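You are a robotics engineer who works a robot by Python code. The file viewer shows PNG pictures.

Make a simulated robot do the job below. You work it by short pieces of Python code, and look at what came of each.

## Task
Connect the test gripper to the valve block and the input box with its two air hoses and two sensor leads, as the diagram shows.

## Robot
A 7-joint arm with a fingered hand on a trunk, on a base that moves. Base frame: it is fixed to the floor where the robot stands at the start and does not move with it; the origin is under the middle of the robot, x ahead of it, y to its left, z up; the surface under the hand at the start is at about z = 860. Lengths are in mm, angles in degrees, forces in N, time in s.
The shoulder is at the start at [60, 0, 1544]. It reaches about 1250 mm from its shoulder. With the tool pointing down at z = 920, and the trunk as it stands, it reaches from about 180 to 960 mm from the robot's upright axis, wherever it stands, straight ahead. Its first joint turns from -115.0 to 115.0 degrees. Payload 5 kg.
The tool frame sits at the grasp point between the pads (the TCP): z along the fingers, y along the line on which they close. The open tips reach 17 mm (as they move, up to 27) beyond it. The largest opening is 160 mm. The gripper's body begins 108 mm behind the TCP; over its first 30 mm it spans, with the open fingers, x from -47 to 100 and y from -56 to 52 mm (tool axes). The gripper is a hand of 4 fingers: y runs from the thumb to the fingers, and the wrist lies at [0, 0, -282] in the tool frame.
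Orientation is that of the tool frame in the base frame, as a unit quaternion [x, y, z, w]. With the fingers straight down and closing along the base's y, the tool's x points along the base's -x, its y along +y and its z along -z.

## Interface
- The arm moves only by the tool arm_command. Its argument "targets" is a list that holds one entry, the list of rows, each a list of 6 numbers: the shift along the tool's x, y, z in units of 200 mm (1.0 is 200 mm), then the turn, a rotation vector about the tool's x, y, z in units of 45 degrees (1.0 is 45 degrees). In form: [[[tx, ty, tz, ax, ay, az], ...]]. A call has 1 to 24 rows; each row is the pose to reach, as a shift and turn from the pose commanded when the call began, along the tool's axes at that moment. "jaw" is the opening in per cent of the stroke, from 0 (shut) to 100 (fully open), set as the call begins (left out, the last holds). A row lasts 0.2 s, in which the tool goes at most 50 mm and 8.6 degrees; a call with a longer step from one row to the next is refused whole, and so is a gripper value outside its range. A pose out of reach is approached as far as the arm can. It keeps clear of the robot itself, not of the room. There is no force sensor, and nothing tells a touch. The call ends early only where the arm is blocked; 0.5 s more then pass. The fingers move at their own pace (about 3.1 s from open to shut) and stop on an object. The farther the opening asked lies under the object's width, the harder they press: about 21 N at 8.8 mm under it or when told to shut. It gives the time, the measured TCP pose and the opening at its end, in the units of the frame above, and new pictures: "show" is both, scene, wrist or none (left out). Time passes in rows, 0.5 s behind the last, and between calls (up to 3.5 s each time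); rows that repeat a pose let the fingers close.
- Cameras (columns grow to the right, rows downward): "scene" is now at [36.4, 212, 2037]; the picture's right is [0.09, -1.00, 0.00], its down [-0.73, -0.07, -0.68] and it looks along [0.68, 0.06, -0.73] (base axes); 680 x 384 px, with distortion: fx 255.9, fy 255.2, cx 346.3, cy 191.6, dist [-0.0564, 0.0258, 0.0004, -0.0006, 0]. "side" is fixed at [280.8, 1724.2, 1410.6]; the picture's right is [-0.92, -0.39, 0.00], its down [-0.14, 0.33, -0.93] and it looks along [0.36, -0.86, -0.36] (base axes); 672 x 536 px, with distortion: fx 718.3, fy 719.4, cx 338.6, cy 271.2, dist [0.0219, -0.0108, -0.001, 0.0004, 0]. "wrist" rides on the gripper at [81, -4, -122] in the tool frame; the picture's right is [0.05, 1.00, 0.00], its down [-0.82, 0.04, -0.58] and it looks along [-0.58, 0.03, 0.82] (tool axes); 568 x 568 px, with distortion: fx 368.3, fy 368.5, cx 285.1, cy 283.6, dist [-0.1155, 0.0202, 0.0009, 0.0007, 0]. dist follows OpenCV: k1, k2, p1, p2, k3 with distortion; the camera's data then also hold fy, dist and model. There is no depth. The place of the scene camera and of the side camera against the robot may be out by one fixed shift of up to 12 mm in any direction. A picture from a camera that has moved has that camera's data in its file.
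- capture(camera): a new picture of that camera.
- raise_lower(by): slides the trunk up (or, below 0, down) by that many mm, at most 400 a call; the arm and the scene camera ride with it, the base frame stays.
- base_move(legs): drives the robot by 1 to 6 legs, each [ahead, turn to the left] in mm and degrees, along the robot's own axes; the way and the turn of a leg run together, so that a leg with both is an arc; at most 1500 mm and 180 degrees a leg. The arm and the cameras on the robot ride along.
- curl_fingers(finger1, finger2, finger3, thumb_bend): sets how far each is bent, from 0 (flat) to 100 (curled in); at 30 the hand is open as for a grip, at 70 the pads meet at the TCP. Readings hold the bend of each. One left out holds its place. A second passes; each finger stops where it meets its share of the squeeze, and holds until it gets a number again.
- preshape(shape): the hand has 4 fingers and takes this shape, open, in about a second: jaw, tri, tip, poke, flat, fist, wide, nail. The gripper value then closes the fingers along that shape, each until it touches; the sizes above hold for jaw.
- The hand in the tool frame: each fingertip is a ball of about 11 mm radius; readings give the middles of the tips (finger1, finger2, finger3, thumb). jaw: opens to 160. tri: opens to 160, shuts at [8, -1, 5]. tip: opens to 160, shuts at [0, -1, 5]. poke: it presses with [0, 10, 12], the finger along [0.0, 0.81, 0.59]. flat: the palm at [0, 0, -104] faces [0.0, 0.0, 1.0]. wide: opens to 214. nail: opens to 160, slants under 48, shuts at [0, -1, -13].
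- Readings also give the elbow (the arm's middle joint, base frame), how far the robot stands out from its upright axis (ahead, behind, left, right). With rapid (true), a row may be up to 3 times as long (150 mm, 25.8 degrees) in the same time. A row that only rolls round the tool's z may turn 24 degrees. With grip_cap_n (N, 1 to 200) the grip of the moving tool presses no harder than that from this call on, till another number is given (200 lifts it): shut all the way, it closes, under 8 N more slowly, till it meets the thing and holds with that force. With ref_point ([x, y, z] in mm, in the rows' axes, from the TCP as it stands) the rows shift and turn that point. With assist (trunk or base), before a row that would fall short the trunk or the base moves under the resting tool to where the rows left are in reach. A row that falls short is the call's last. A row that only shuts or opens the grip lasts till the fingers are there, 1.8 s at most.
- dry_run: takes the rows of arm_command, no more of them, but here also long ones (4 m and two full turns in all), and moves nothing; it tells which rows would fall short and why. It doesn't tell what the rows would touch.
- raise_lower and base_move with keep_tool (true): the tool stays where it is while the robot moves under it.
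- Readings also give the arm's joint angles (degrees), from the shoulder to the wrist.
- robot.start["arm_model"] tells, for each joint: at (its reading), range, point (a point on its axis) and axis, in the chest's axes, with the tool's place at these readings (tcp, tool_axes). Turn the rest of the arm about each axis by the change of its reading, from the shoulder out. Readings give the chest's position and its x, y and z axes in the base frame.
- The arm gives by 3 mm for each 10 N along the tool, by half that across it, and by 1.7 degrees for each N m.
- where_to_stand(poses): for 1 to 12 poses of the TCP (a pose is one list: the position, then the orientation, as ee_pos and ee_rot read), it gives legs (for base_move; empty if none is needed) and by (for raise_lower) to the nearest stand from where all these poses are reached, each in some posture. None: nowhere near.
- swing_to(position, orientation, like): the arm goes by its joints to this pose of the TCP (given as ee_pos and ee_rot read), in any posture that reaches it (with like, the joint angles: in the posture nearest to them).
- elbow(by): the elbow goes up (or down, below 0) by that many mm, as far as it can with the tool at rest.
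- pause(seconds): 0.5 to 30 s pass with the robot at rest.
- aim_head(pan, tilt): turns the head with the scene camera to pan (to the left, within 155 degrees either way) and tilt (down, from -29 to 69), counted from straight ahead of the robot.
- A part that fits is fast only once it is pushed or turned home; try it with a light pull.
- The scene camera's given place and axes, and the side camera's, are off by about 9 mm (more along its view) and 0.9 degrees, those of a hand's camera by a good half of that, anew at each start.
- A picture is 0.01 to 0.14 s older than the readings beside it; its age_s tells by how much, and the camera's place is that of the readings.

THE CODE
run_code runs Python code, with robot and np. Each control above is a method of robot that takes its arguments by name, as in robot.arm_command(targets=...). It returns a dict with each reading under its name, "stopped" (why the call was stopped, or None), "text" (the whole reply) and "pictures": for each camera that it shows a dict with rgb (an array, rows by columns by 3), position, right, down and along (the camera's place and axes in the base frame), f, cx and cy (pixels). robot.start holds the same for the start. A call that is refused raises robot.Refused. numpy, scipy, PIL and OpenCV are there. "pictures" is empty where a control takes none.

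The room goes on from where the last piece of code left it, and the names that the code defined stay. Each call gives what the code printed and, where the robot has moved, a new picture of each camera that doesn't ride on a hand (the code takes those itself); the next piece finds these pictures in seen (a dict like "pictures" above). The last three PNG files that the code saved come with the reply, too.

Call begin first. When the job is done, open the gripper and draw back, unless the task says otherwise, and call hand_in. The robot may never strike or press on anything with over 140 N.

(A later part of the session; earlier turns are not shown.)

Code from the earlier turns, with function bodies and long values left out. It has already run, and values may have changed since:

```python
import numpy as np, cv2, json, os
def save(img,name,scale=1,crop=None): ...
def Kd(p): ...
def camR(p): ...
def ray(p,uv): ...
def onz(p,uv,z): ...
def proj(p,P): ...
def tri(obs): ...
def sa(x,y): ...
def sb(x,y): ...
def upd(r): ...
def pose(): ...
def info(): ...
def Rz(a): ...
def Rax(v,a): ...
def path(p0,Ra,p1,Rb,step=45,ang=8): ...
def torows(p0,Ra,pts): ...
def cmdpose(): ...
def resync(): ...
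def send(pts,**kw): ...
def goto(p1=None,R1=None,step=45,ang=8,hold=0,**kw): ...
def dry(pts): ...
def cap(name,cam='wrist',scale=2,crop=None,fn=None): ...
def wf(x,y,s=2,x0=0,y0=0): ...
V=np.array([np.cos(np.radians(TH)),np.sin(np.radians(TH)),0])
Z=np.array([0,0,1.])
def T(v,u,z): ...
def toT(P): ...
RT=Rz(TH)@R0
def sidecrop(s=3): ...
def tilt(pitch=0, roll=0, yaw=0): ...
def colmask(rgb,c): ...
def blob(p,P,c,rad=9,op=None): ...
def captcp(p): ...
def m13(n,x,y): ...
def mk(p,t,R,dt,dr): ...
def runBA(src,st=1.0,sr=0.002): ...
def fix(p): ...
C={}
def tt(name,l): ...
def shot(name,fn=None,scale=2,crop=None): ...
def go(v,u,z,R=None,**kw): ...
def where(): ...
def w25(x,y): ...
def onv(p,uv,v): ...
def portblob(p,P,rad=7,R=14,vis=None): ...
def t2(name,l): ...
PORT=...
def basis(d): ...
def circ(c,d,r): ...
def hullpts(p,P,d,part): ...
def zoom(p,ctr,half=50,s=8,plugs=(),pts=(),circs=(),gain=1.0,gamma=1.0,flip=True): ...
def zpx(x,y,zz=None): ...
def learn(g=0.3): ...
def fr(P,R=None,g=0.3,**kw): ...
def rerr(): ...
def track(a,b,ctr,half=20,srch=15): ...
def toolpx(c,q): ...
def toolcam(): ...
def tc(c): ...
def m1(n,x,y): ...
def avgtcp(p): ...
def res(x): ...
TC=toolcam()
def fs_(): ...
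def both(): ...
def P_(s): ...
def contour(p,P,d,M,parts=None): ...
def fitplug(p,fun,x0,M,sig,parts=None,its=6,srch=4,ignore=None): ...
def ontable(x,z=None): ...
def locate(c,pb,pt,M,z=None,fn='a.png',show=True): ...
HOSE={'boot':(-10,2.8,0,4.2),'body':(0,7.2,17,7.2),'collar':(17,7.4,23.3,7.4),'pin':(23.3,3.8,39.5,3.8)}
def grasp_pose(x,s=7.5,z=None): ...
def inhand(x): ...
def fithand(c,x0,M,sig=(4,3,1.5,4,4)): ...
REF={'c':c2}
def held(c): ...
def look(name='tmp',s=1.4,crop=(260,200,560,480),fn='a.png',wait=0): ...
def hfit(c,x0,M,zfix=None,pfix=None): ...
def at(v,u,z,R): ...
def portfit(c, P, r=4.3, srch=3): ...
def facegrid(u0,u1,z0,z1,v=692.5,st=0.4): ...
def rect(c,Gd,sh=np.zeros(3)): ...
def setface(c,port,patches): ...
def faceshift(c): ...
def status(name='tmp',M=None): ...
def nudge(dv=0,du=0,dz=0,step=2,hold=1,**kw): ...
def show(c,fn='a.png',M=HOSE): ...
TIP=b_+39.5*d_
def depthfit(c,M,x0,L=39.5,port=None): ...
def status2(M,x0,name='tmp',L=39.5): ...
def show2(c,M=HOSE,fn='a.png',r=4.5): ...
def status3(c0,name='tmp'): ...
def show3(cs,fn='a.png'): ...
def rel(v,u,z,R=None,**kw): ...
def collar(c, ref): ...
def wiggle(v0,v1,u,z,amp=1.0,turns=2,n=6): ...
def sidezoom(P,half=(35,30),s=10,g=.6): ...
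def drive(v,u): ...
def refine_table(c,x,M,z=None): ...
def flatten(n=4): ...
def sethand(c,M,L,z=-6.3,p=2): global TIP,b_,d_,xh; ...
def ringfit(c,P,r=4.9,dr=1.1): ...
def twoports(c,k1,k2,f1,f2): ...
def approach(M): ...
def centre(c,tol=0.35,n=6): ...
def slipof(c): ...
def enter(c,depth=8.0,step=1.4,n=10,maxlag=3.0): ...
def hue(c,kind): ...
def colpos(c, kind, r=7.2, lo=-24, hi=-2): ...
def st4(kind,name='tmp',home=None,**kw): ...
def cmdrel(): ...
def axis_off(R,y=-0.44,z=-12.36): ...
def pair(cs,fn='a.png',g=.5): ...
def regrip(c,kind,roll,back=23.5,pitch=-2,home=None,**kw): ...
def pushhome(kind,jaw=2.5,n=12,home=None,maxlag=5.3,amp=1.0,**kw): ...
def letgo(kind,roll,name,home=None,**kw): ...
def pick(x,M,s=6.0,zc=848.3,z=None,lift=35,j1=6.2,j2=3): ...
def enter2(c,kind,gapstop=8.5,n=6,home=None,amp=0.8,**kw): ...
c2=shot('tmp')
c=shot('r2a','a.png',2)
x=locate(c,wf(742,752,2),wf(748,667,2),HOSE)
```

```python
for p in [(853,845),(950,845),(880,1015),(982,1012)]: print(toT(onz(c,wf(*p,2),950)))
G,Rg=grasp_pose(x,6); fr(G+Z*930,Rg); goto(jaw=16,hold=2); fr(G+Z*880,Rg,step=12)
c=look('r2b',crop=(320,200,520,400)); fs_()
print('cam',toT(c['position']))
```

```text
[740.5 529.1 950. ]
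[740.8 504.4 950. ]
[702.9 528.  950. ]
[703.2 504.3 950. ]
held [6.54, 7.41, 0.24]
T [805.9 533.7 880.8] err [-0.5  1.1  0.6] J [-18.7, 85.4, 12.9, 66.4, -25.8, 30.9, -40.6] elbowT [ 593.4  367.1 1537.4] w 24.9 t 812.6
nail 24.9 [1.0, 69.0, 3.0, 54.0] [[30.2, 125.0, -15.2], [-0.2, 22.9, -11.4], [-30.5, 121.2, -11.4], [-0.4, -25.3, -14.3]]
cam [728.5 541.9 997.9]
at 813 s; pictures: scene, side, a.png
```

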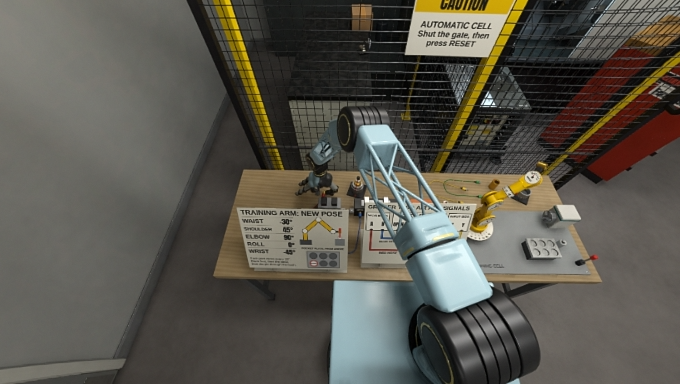

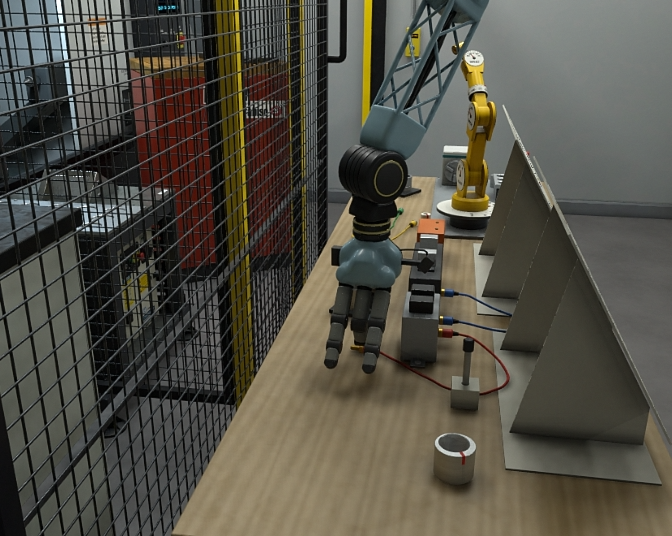

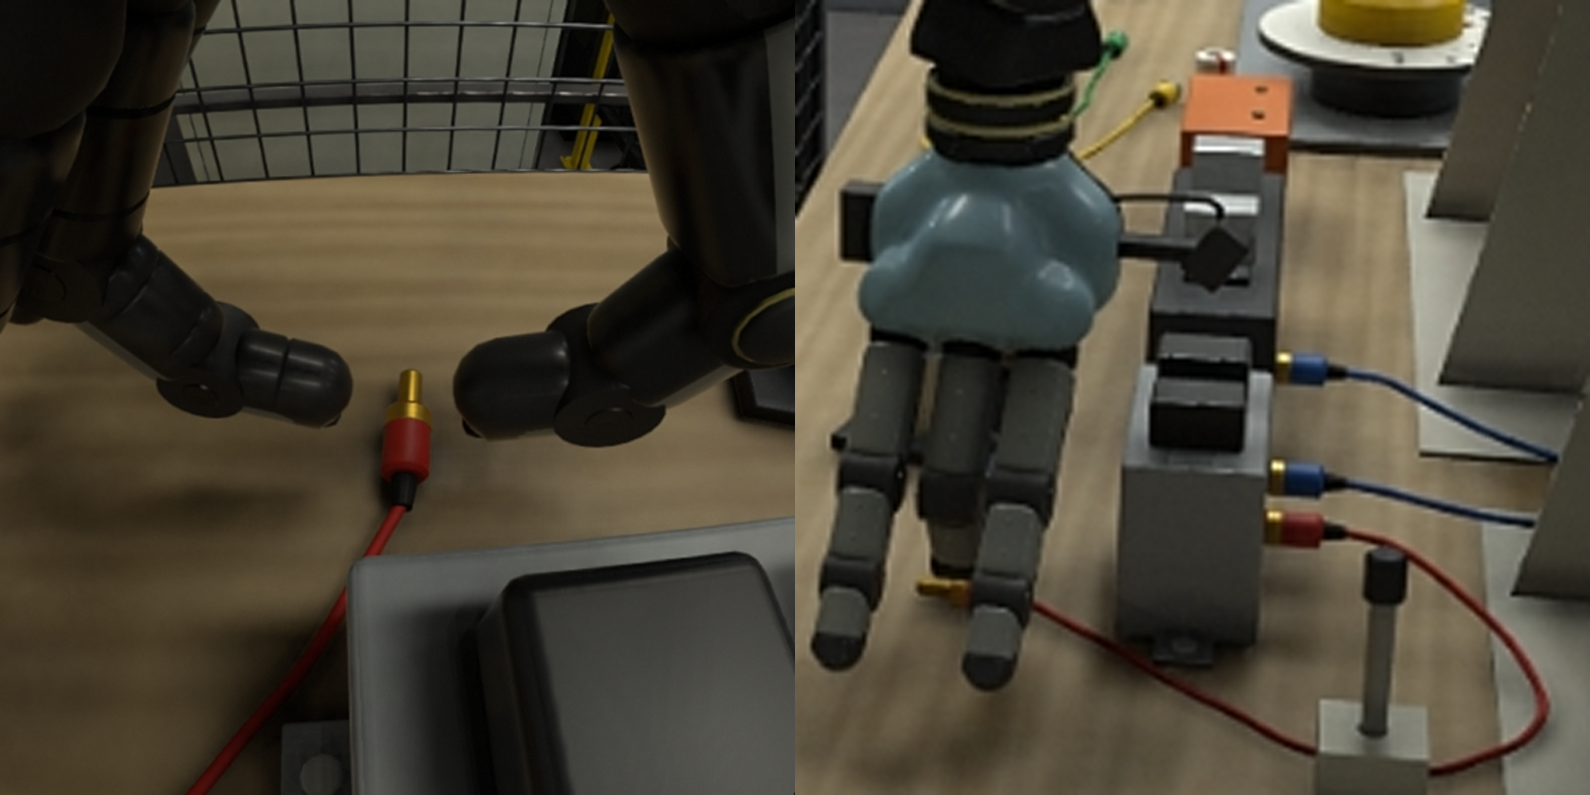

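```python
a=C['r2a']; b=C['r2b']
print(toT(tri([(a,wf(853,845,2)),(b,wf(520,585,1.4))])[0]) if True else 0)
```

```text
[740.  529.6 951.3]
at 813 s; pictures: none, as the robot has not moved
```

```python
DYAW=[-4.0]
def grasp_pose(x,s=7.5,z=None):
    P,d=ontable(x,z); R=tilt(0,0,x[2]+DYAW[0]); G=P+s*d+R@np.array([0,0.4,0]); G[2]=0; return G,R
x=locate(c,wf(406,472,1.4),wf(411,372,1.4),HOSE,show=False)
xh=pick(x,HOSE,6.0); DYAW[0]=0
```

```text
plug v,u,yaw [798.6 533.   -7.7] (124, -0.01, 0.24)
refit [798.4 532.8  -7.8] (143, -0.03, 0.31)
shift [-0.6 -0.5  0. ]
T [803.9 532.6 847.4] err [-0.1  0.5 -0.9] J [-19.5, 88.9, 11.8, 63.1, -24.3, 30.3, -37.2] elbowT [ 592.3  372.1 1507.8] w 25.7 t 817.7
nail 10.9 [11.0, 73.0, 10.0, 58.0] [[29.6, 113.2, -6.7], [0.2, 14.4, -11.3], [-29.8, 114.4, -7.4], [0.1, -18.9, -14.3]]
nail 8.7 [27.0, 73.0, 27.0, 58.0] [[29.9, 94.7, 3.9], [0.0, 14.7, -11.8], [-29.3, 95.2, 3.8], [-0.3, -16.9, -14.1]]
fingers 131.2 [0.0, 73.0, 2.0, 58.0] [[30.4, 125.4, -14.8], [0.0, 14.7, -11.8], [-30.2, 124.0, -14.2], [0.5, -17.9, -14.6]]
in hand [ 5.8 -1.2 -6.5  2.  -1.7] (117, -0.06, 0.31)
at 827 s; pictures: scene, side, a.png
```

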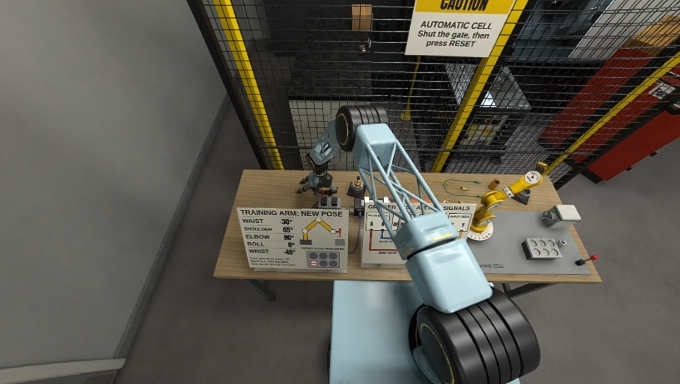

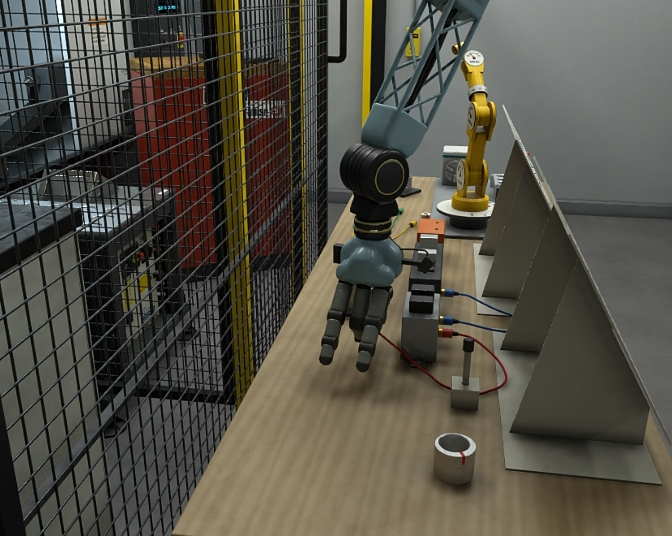

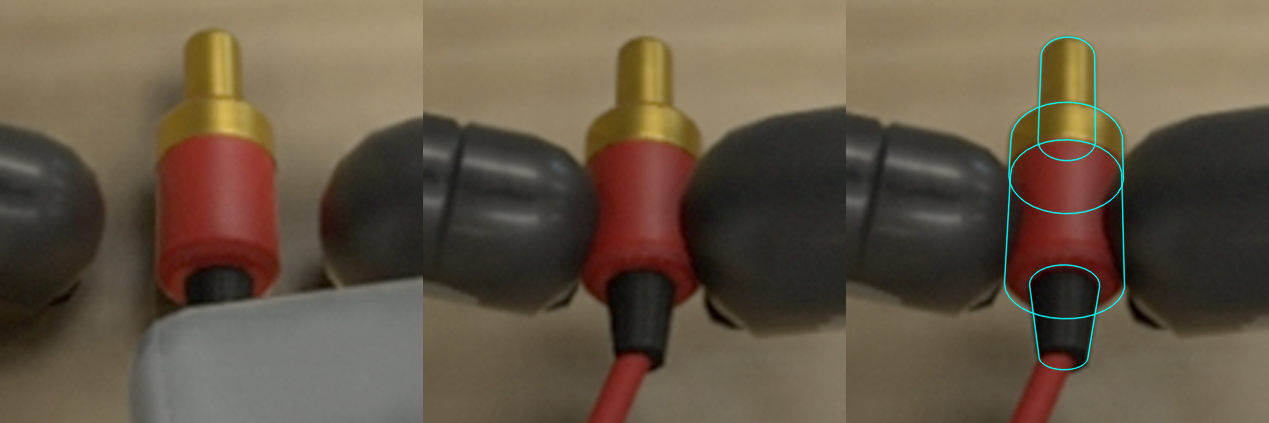

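```python
fr(T(800,545,960),tilt(0,0,-5),step=20,ang=4); fr(T(765,550,1020),tilt(5,5,0),step=20,ang=4)
c=look('tmp',crop=(320,200,560,440))
```

```text
held [0.17, -0.57, 0.97]
T [ 765.4  550.2 1019.3] err [ 0.3  0.1 -0.5] J [-11.6, 71.2, 22.2, 82.1, -26.3, 34.2, -47.3] elbowT [ 595.1  309.8 1658.3] w 131.3 t 829.5
at 829 s; pictures: scene, side, a.png
```

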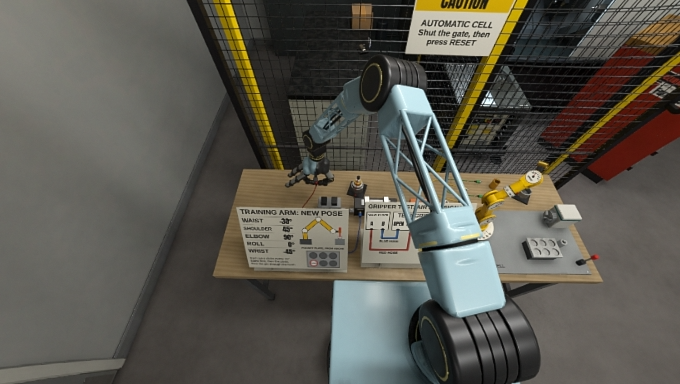

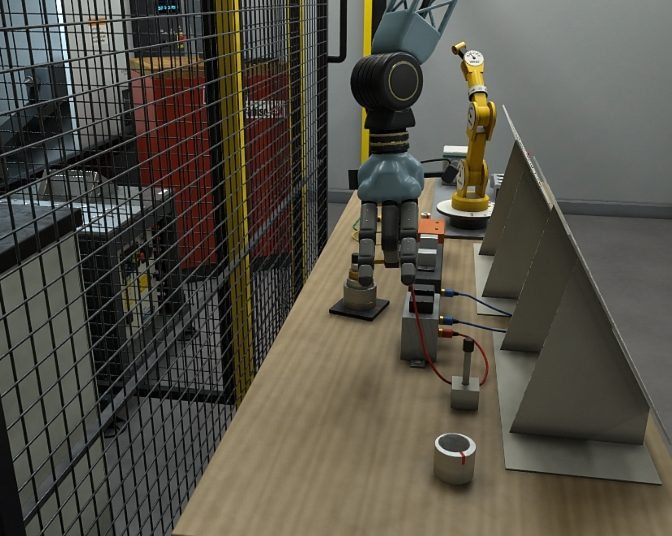

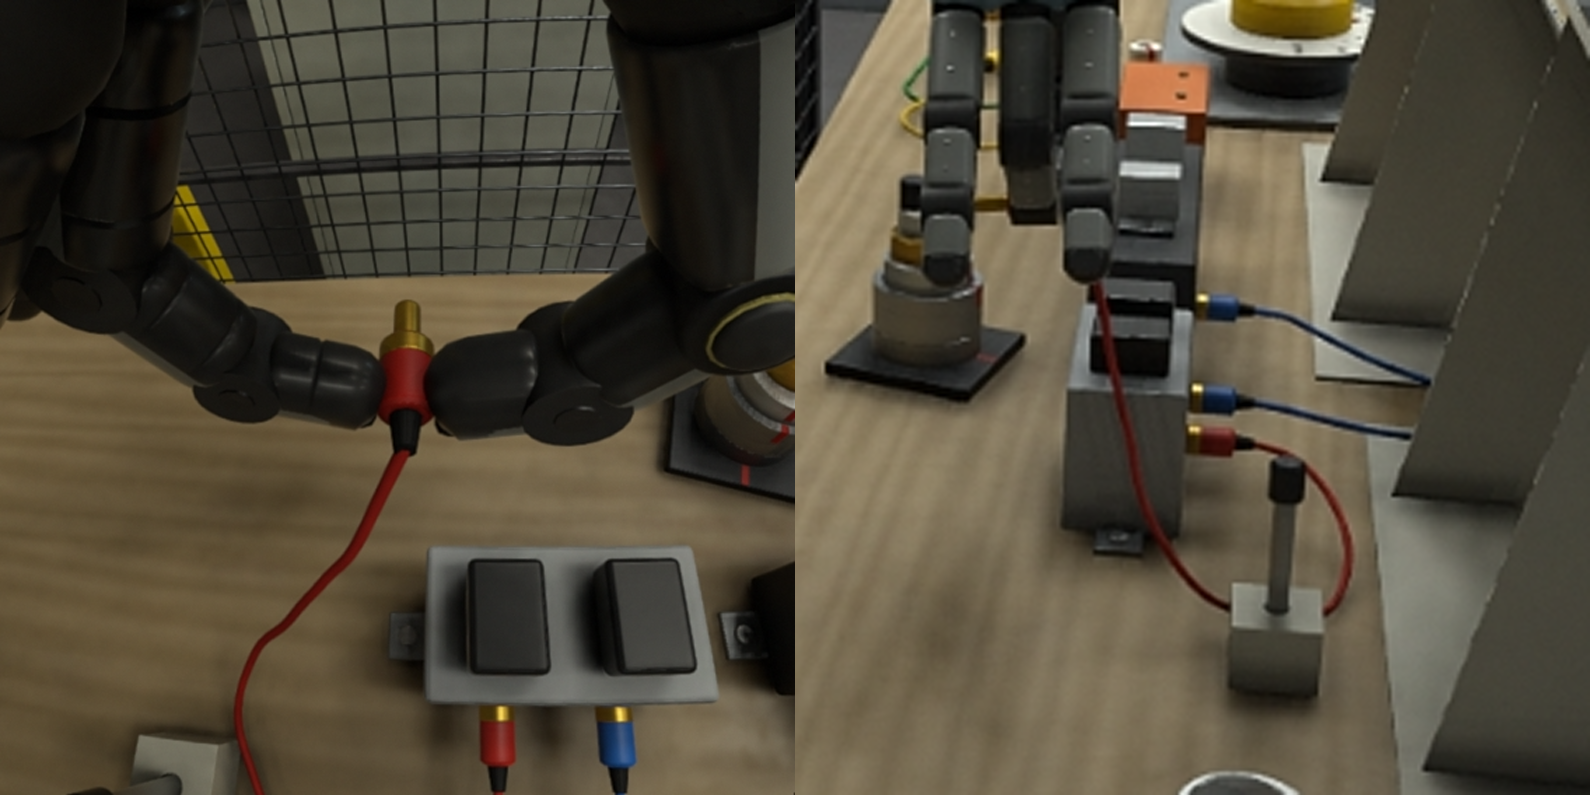

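```python
fr(T(700,530,1065),tilt(14,10,0),step=20,ang=4); fr(T(675,450,1065),tilt(16,18,0),step=20,ang=4)
c=look('tmp',crop=(340,200,580,440))
```

```text
held [0.16, -3.18, 0.69]
T [ 674.4  450.2 1066.2] err [-0.4  0.1  0.8] J [10.8, 67.5, 33.7, 100.5, -21.0, 31.9, -60.6] elbowT [ 592.5  130.3 1693.5] w 131.3 t 832.6
at 833 s; pictures: scene, side, a.png
```

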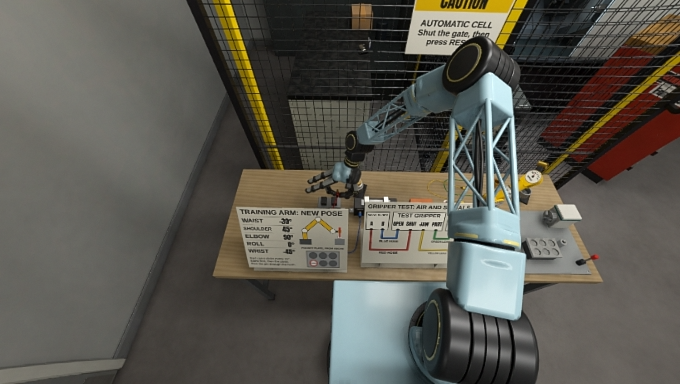

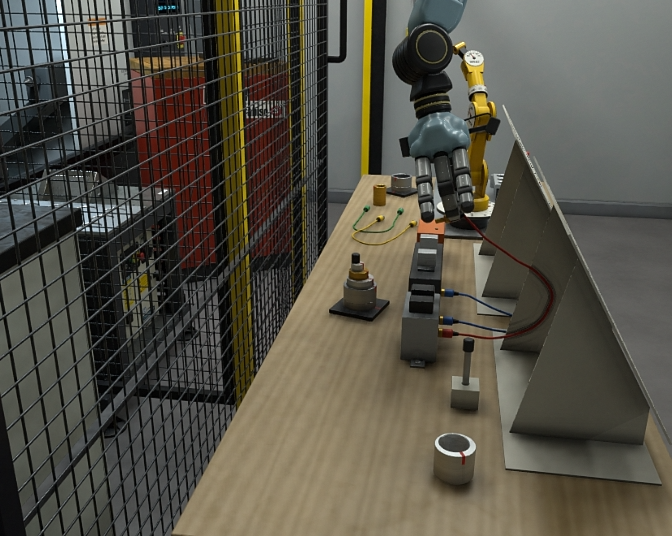

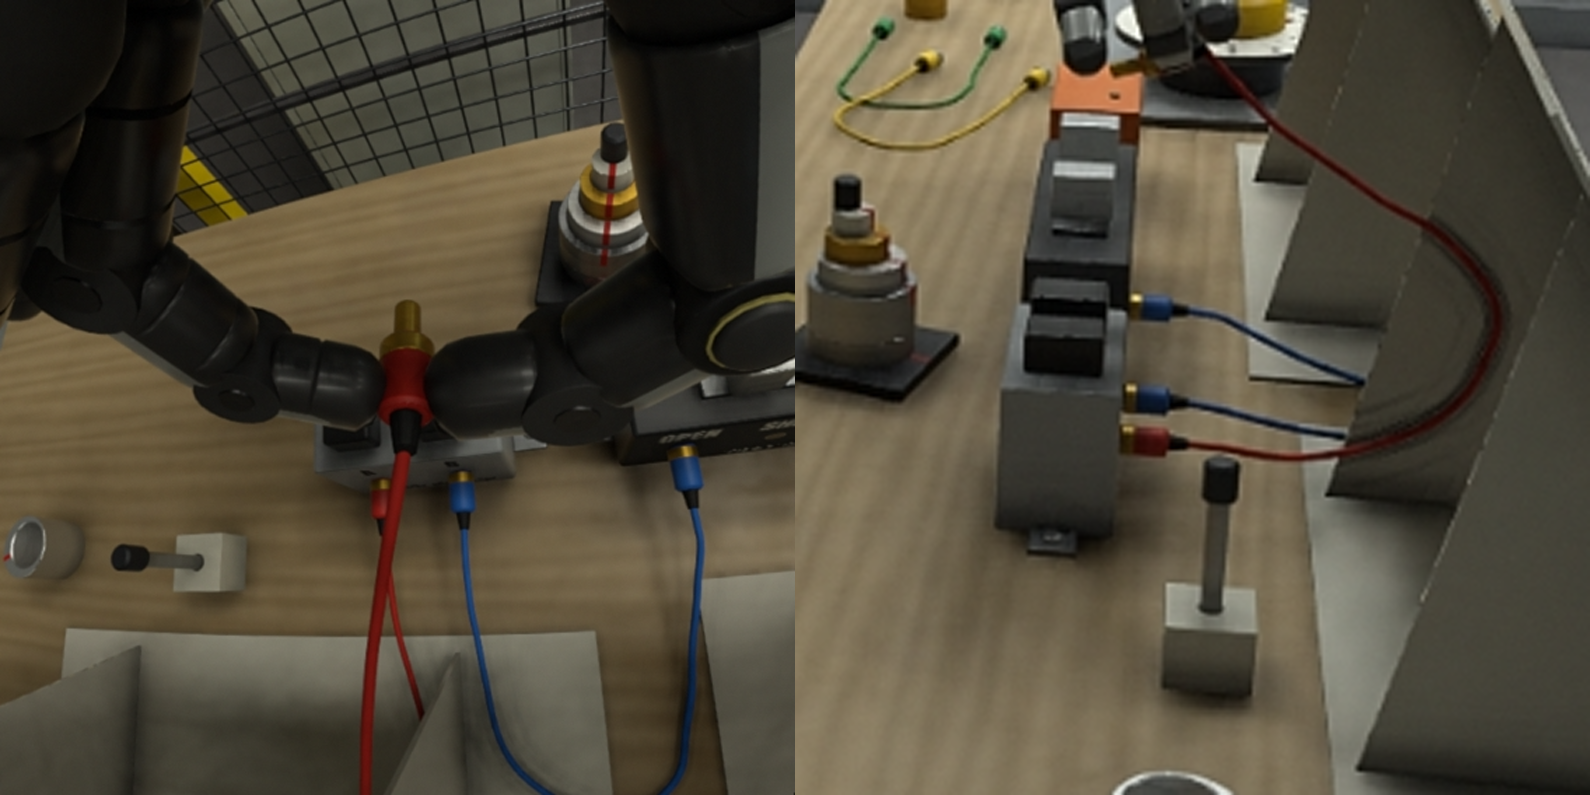

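```python
fr(T(770,440,1085),tilt(10,18,0),step=20,ang=4); fr(T(775,345,1080),tilt(8,20,0),step=16,ang=4)
c=look('tmp',crop=(340,200,580,440))
```

```text
held [0.49, -2.09, 0.74]
T [ 775.4  345.9 1080.4] err [0.3 0.6 0.3] J [20.5, 68.1, 35.1, 94.2, -23.3, 33.9, -70.8] elbowT [ 577.4   50.2 1689.1] w 131.3 t 836.7
at 837 s; pictures: scene, side, a.png
```

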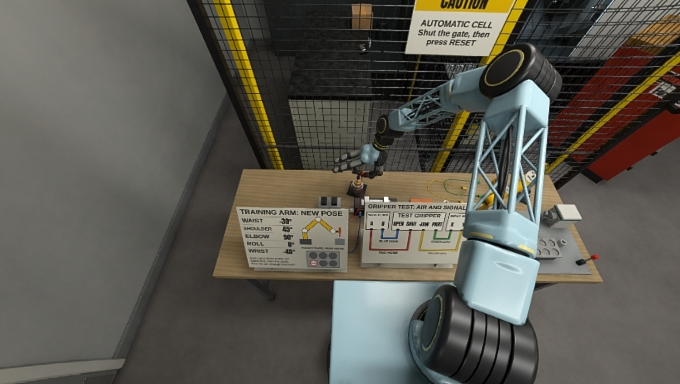

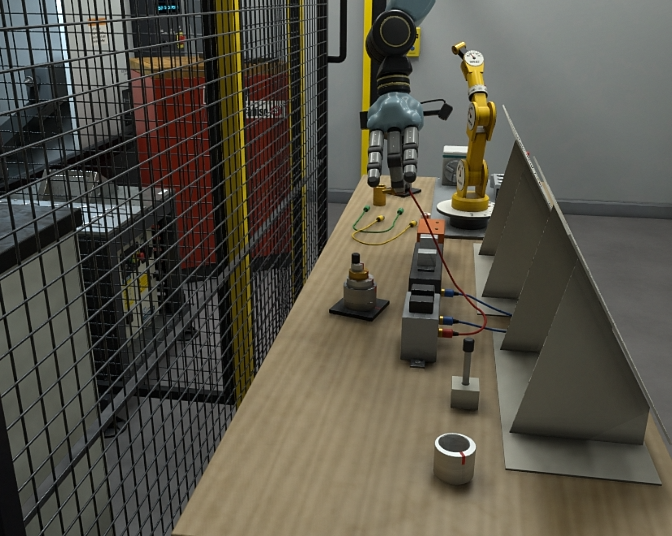

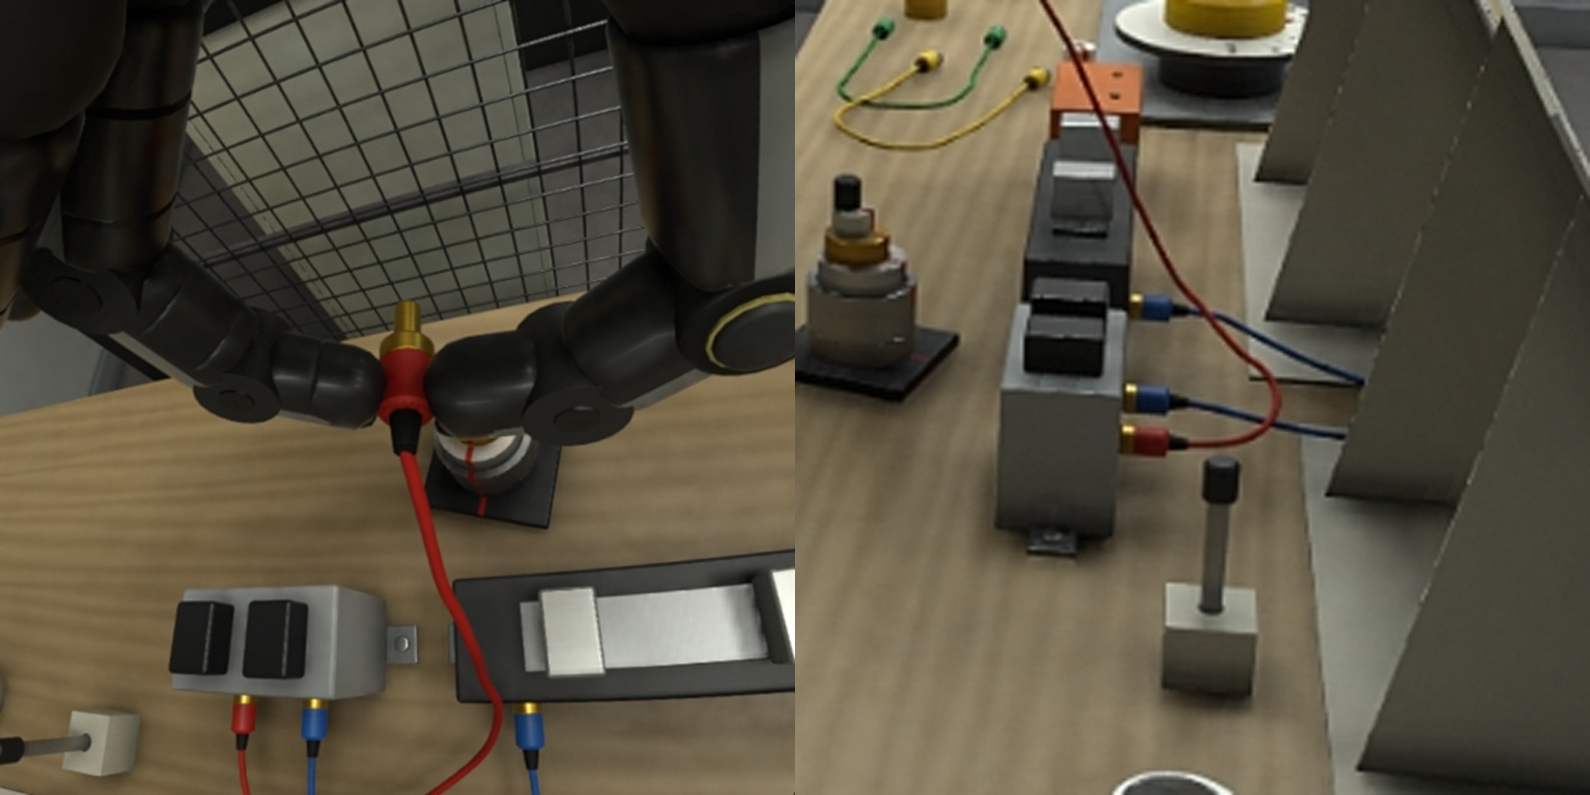

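```python
def onx(px,x):
    o,d=ray(TC,px); return o+d*(x-o[0])/d[0]
for nm,p,xx in [('j3',(577,417),15),('j3edge',(632,410),15),('j3low',(585,446),15),('j2',(765,335),17),('j2low',(740,372),17),('f3',(237,398),12),('f2',(78,292),12)]:
    q=onx(wf(*p,1.4),xx); print(nm,q, [np.round(toT(tilt(0,r)@q),0).tolist() for r in (25,30,35)])
```

```text
j3 [ 15.  -39.3 -23.3] [[-15.0, -45.0, 5.0], [-15.0, -46.0, 1.0], [-15.0, -46.0, -3.0]]
j3edge [ 15.  -50.4 -26.9] [[-15.0, -57.0, 3.0], [-15.0, -57.0, -2.0], [-15.0, -57.0, -7.0]]
j3low [ 15.  -44.9 -10.9] [[-15.0, -45.0, -9.0], [-15.0, -44.0, -13.0], [-15.0, -43.0, -17.0]]
j2 [ 17.  -64.  -54.6] [[-17.0, -81.0, 22.0], [-17.0, -83.0, 15.0], [-17.0, -84.0, 8.0]]
j2low [ 17.  -65.1 -44.1] [[-17.0, -78.0, 12.0], [-17.0, -78.0, 6.0], [-17.0, -79.0, -1.0]]
f3 [ 12.   37.9 -20.1] [[-12.0, 26.0, 34.0], [-12.0, 23.0, 36.0], [-12.0, 20.0, 38.0]]
f2 [ 12.   61.  -52.9] [[-12.0, 33.0, 74.0], [-12.0, 26.0, 76.0], [-12.0, 20.0, 78.0]]
at 837 s; pictures: none, as the robot has not moved
```

```python
RI=tilt(0,35,0)
sethand(c,HOSE,39.5,z=-6.6)
fr(T(735,298,1040),tilt(10,35,0),step=20,ang=4); fr(T(675,297,1000),tilt(8,35,0),step=15,ang=4)
c=look('tmp',crop=(360,160,560,380))
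```

```text
in hand [ 5.8 -1.2 -6.6  2.  -1.4] (138, 0.01, 0.27) tip [-33.7  -0.2  -5.2]
held [0.8, -2.38, 0.76]
T [ 674.4  297.2 1000.4] err [-0.4  0.1  0.3] J [38.9, 80.3, 39.6, 103.3, -24.2, 24.8, -85.9] elbowT [ 528.7  -94.8 1591.4] w 131.3 t 840.5
at 841 s; pictures: scene, side, a.png
```

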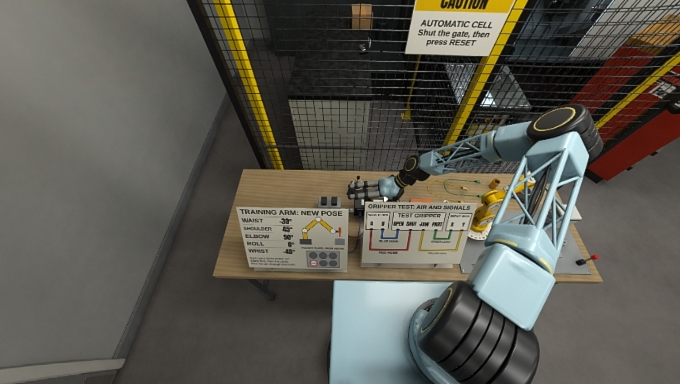

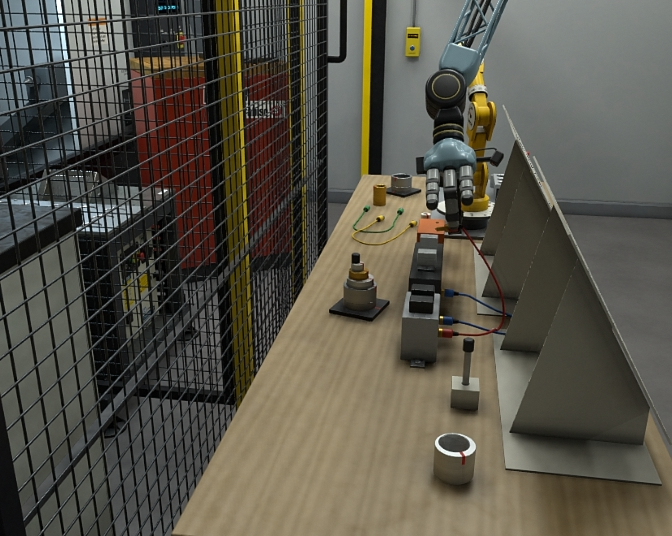

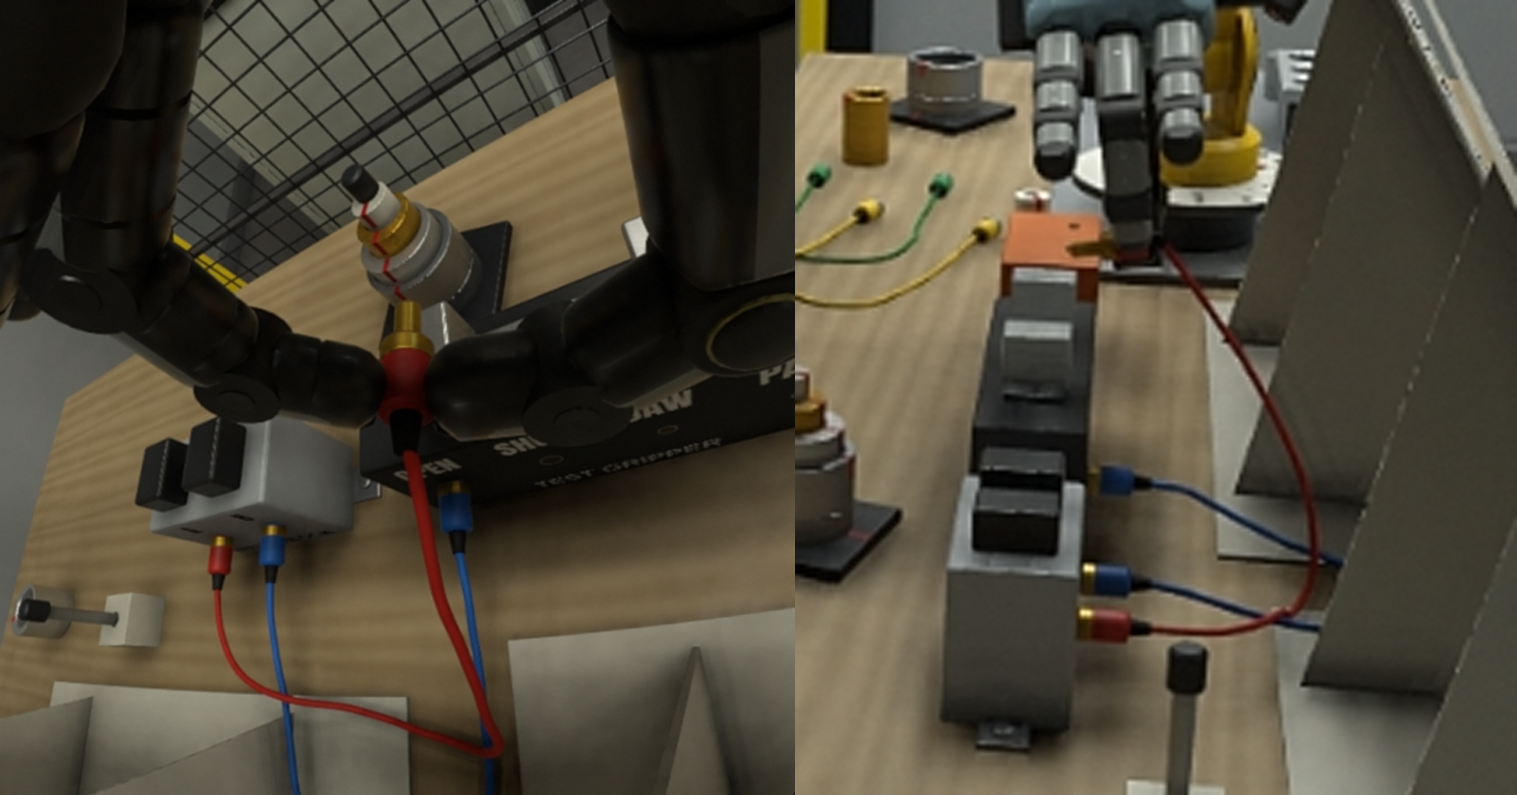

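```python
u=291
fr(T(660,296,965),tilt(3,35,0),step=12,ang=3); fr(at(683,u,925,RI),RI,step=10,ang=3); where()
fr(at(681,u,892,RI),RI,step=8)
c=look('S0',crop=(380,180,560,380),wait=0.5); sethand(c,HOSE,39.5,z=-6.6)
p,r,e=ringfit(c,PORT['SHUT']); print(toT(p),r,e)
save(zoom(c,proj(c,c['t']+c['R']@TIP)[0],70,6,circs=[(p,V,r)],gamma=.5),'b.png')
```

```text
T [649.9 292.9 920.9] err [ 0.4 -0.9  0. ] J [39.6, 86.8, 35.0, 104.5, -30.2, 11.5, -90.4] elbowT [ 527. -103. 1529.] w 131.3 t 843.4
held [1.74, -0.27, 0.88]
T [648.3 294.8 887.1] err [ 0.7  0.5 -0.6] J [39.2, 90.4, 34.3, 101.4, -31.2, 11.2, -91.3] elbowT [ 526.  -103.  1497.2] w 131.3 t 845.4
in hand [ 5.6 -1.4 -6.6  2.  -1.7] (106, -0.01, 0.5) tip [-33.9  -0.2  -5.2]
[692.5 292.4 891.3] 4.75 -0.87
at 845 s; pictures: scene, side, a.png, b.png
```

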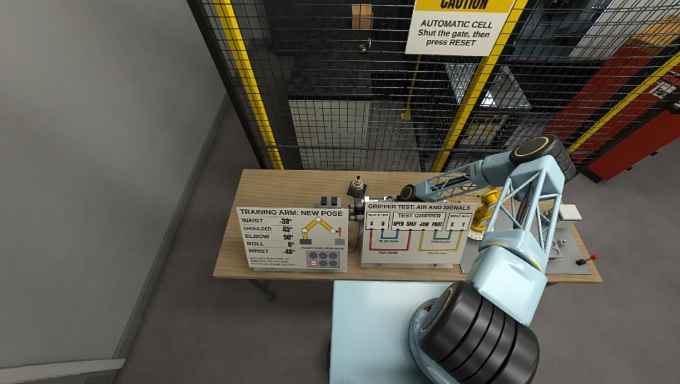

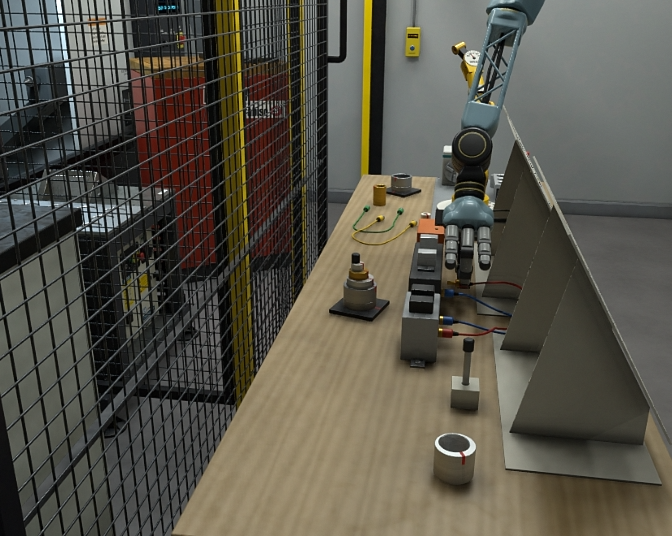

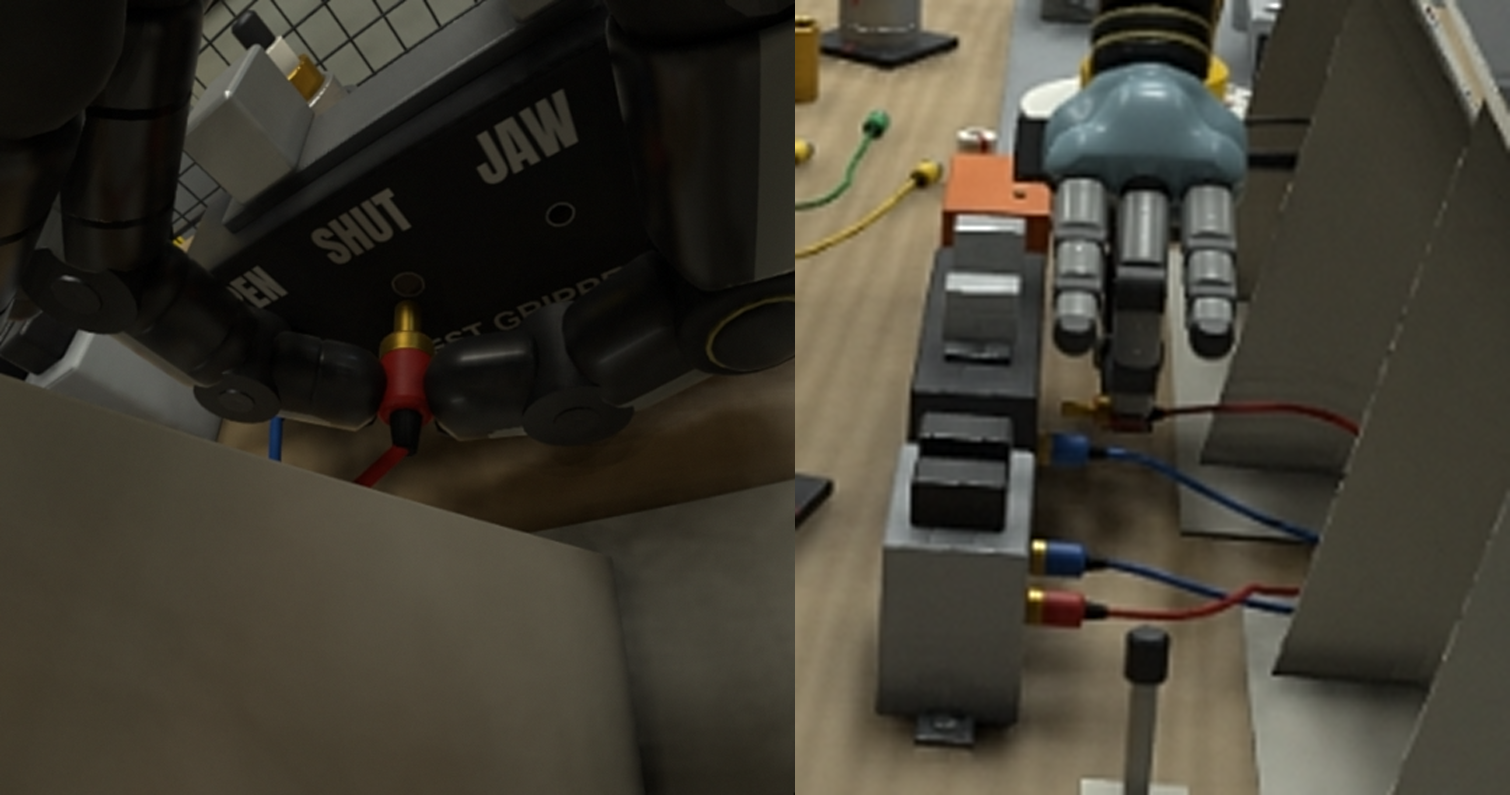

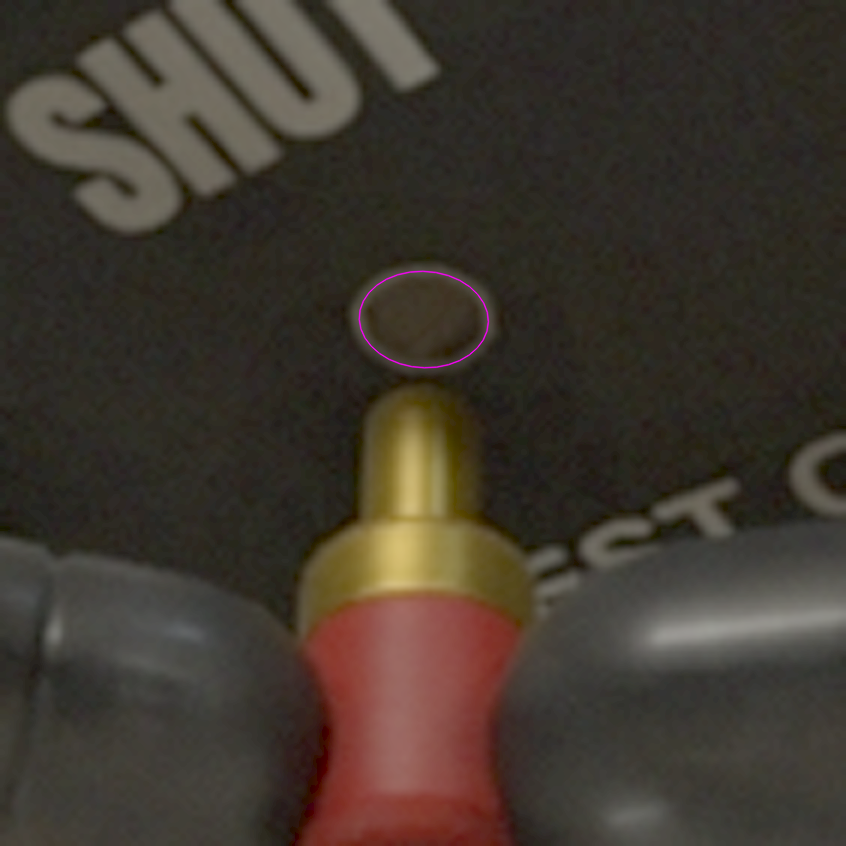

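```python
p1,p1s=twoports(c,'SHUT','JAW',ringfit,lambda c,P:ringfit(c,P,4.0))
REF['c']=c
setface(c,p1,[(275,309,901,921),(226,256,901,921)])
c=approach(HOSE); c=centre(c); show(c)
```

```text
SHUT [692.5 292.4 891.3] 4.75 -0.87 JAW [692.5 242.5 891.4] 3.55 -1.0 dist 49.92 scaled [692.7 292.5 891.1]
cmd tip [-11.   -1.2   0.5] | seen tip-port [-10.13, -0.04, -0.53] 0.03 | held [-0.01, -0.01, 1.0] boot [0.03, 0.0, 0.99] [-0.19, 0.08, 0.17]
cmd tip [-5.8 -1.2  1. ] | seen tip-port [-6.06, -0.35, 0.4] 0.06 | held [0.1, 0.09, 0.99] boot [0.05, -0.3, 0.99] [-0.19, 0.08, 0.17]
cmd tip [-1.3 -0.9  0.7] | seen tip-port [-1.8, -0.25, 0.71] 0.07 | held [0.04, 0.13, 0.99] boot [-0.06, -0.07, 0.97] [-0.19, 0.08, 0.17]
cmd tip [-1.3 -0.7  0.2] | seen tip-port [-0.7, -0.37, 0.51] 0.08 | held [0.15, 0.13, 0.99] boot [-0.03, -0.15, 0.98] [-0.19, 0.08, 0.17]
cmd tip [-1.3 -0.4 -0.3] | seen tip-port [-1.42, 0.52, 0.21] 0.08 | held [0.12, 0.14, 0.99] boot [-0.08, 0.39, 0.97] [-0.19, 0.08, 0.17]
cmd tip [-1.3 -0.8 -0.4] | seen tip-port [-1.04, 0.11, 0.22] 0.08 | held [0.15, 0.14, 0.99] boot [-0.07, 0.03, 0.98] [-0.19, 0.08, 0.17]
at 849 s; pictures: scene, side, a.png
```

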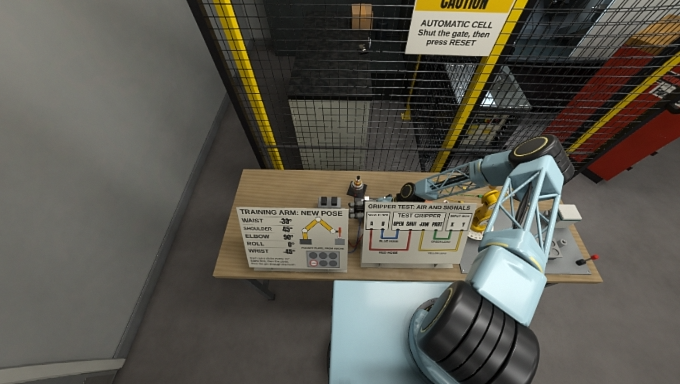

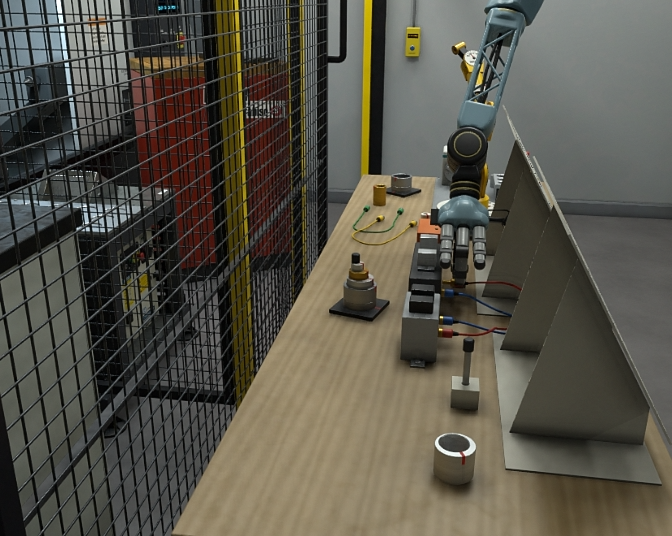

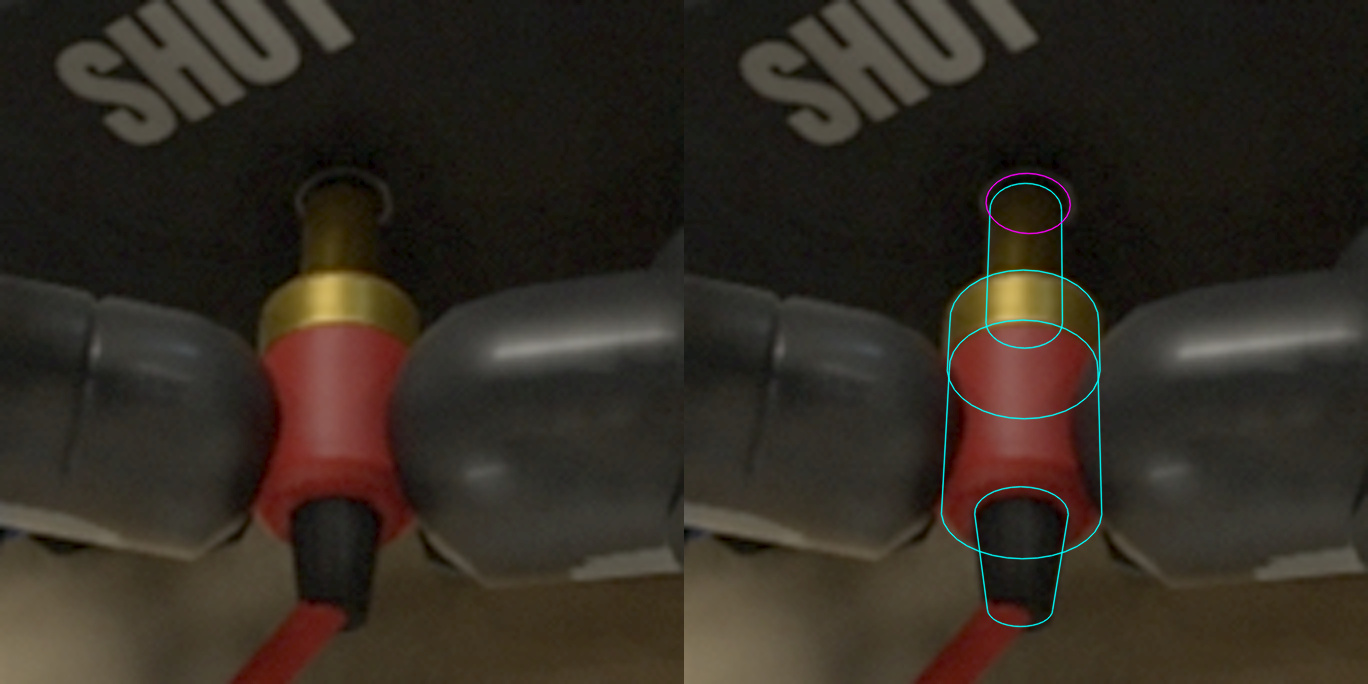

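```python
c=enter2(c,'red',gapstop=8.3)
```

```text
cmd tip [ 0.  -0.9 -0.5] | seen tip-port [0.36, 0.06, -0.8] 0.09 | held [0.15, 0.14, 0.99] boot [0.01, 0.69, 0.97] [-0.19, 0.08, 0.17]
cmd tip [ 1.3 -0.9 -0.1] | seen tip-port [1.23, -0.2, -0.54] 0.09 | held [0.2, 0.17, 0.99] boot [0.02, -0.05, 0.98] [-0.19, 0.08, 0.17]
cmd tip [ 2.6 -0.8  0.1] | seen tip-port [2.81, -0.12, 0.19] 0.09 | held [0.16, 0.44, 0.99] boot [-0.11, -0.06, 0.96] [-0.19, 0.08, 0.17]
slip [-0.08, 0.34, 0.99]
cmd [-29.7   2.3  -4. ] seen [-29.9   2.6  -4.1] 0.1 lag 0.2 GAP 11.4 tips 14.7 -17.9 spare [0.0, 2.0]
   slip [-0.03, 0.3, 0.99]
cmd [-28.1   2.3  -4. ] seen [-28.3   2.4  -4.2] 0.11 lag 0.2 GAP 9.9 tips 14.7 -17.9 spare [0.0, 2.0]
   slip [-0.01, 0.09, 0.99]
cmd [-26.5   2.3  -4. ] seen [-27.3   2.4  -4.4] 0.12 lag 0.8 GAP 9.4 tips 14.7 -17.9 spare [0.0, 2.0]
   slip [-0.11, -0.54, 0.99]
cmd [-24.9   2.3  -4. ] seen [-25.1   2.6  -4.5] 0.12 lag 0.2 GAP 7.3 tips 14.7 -16.2 spare [0.0, 2.0]
   slip [0.12, -0.95, 0.99]
at 862 s; pictures: scene, side, a.png
```

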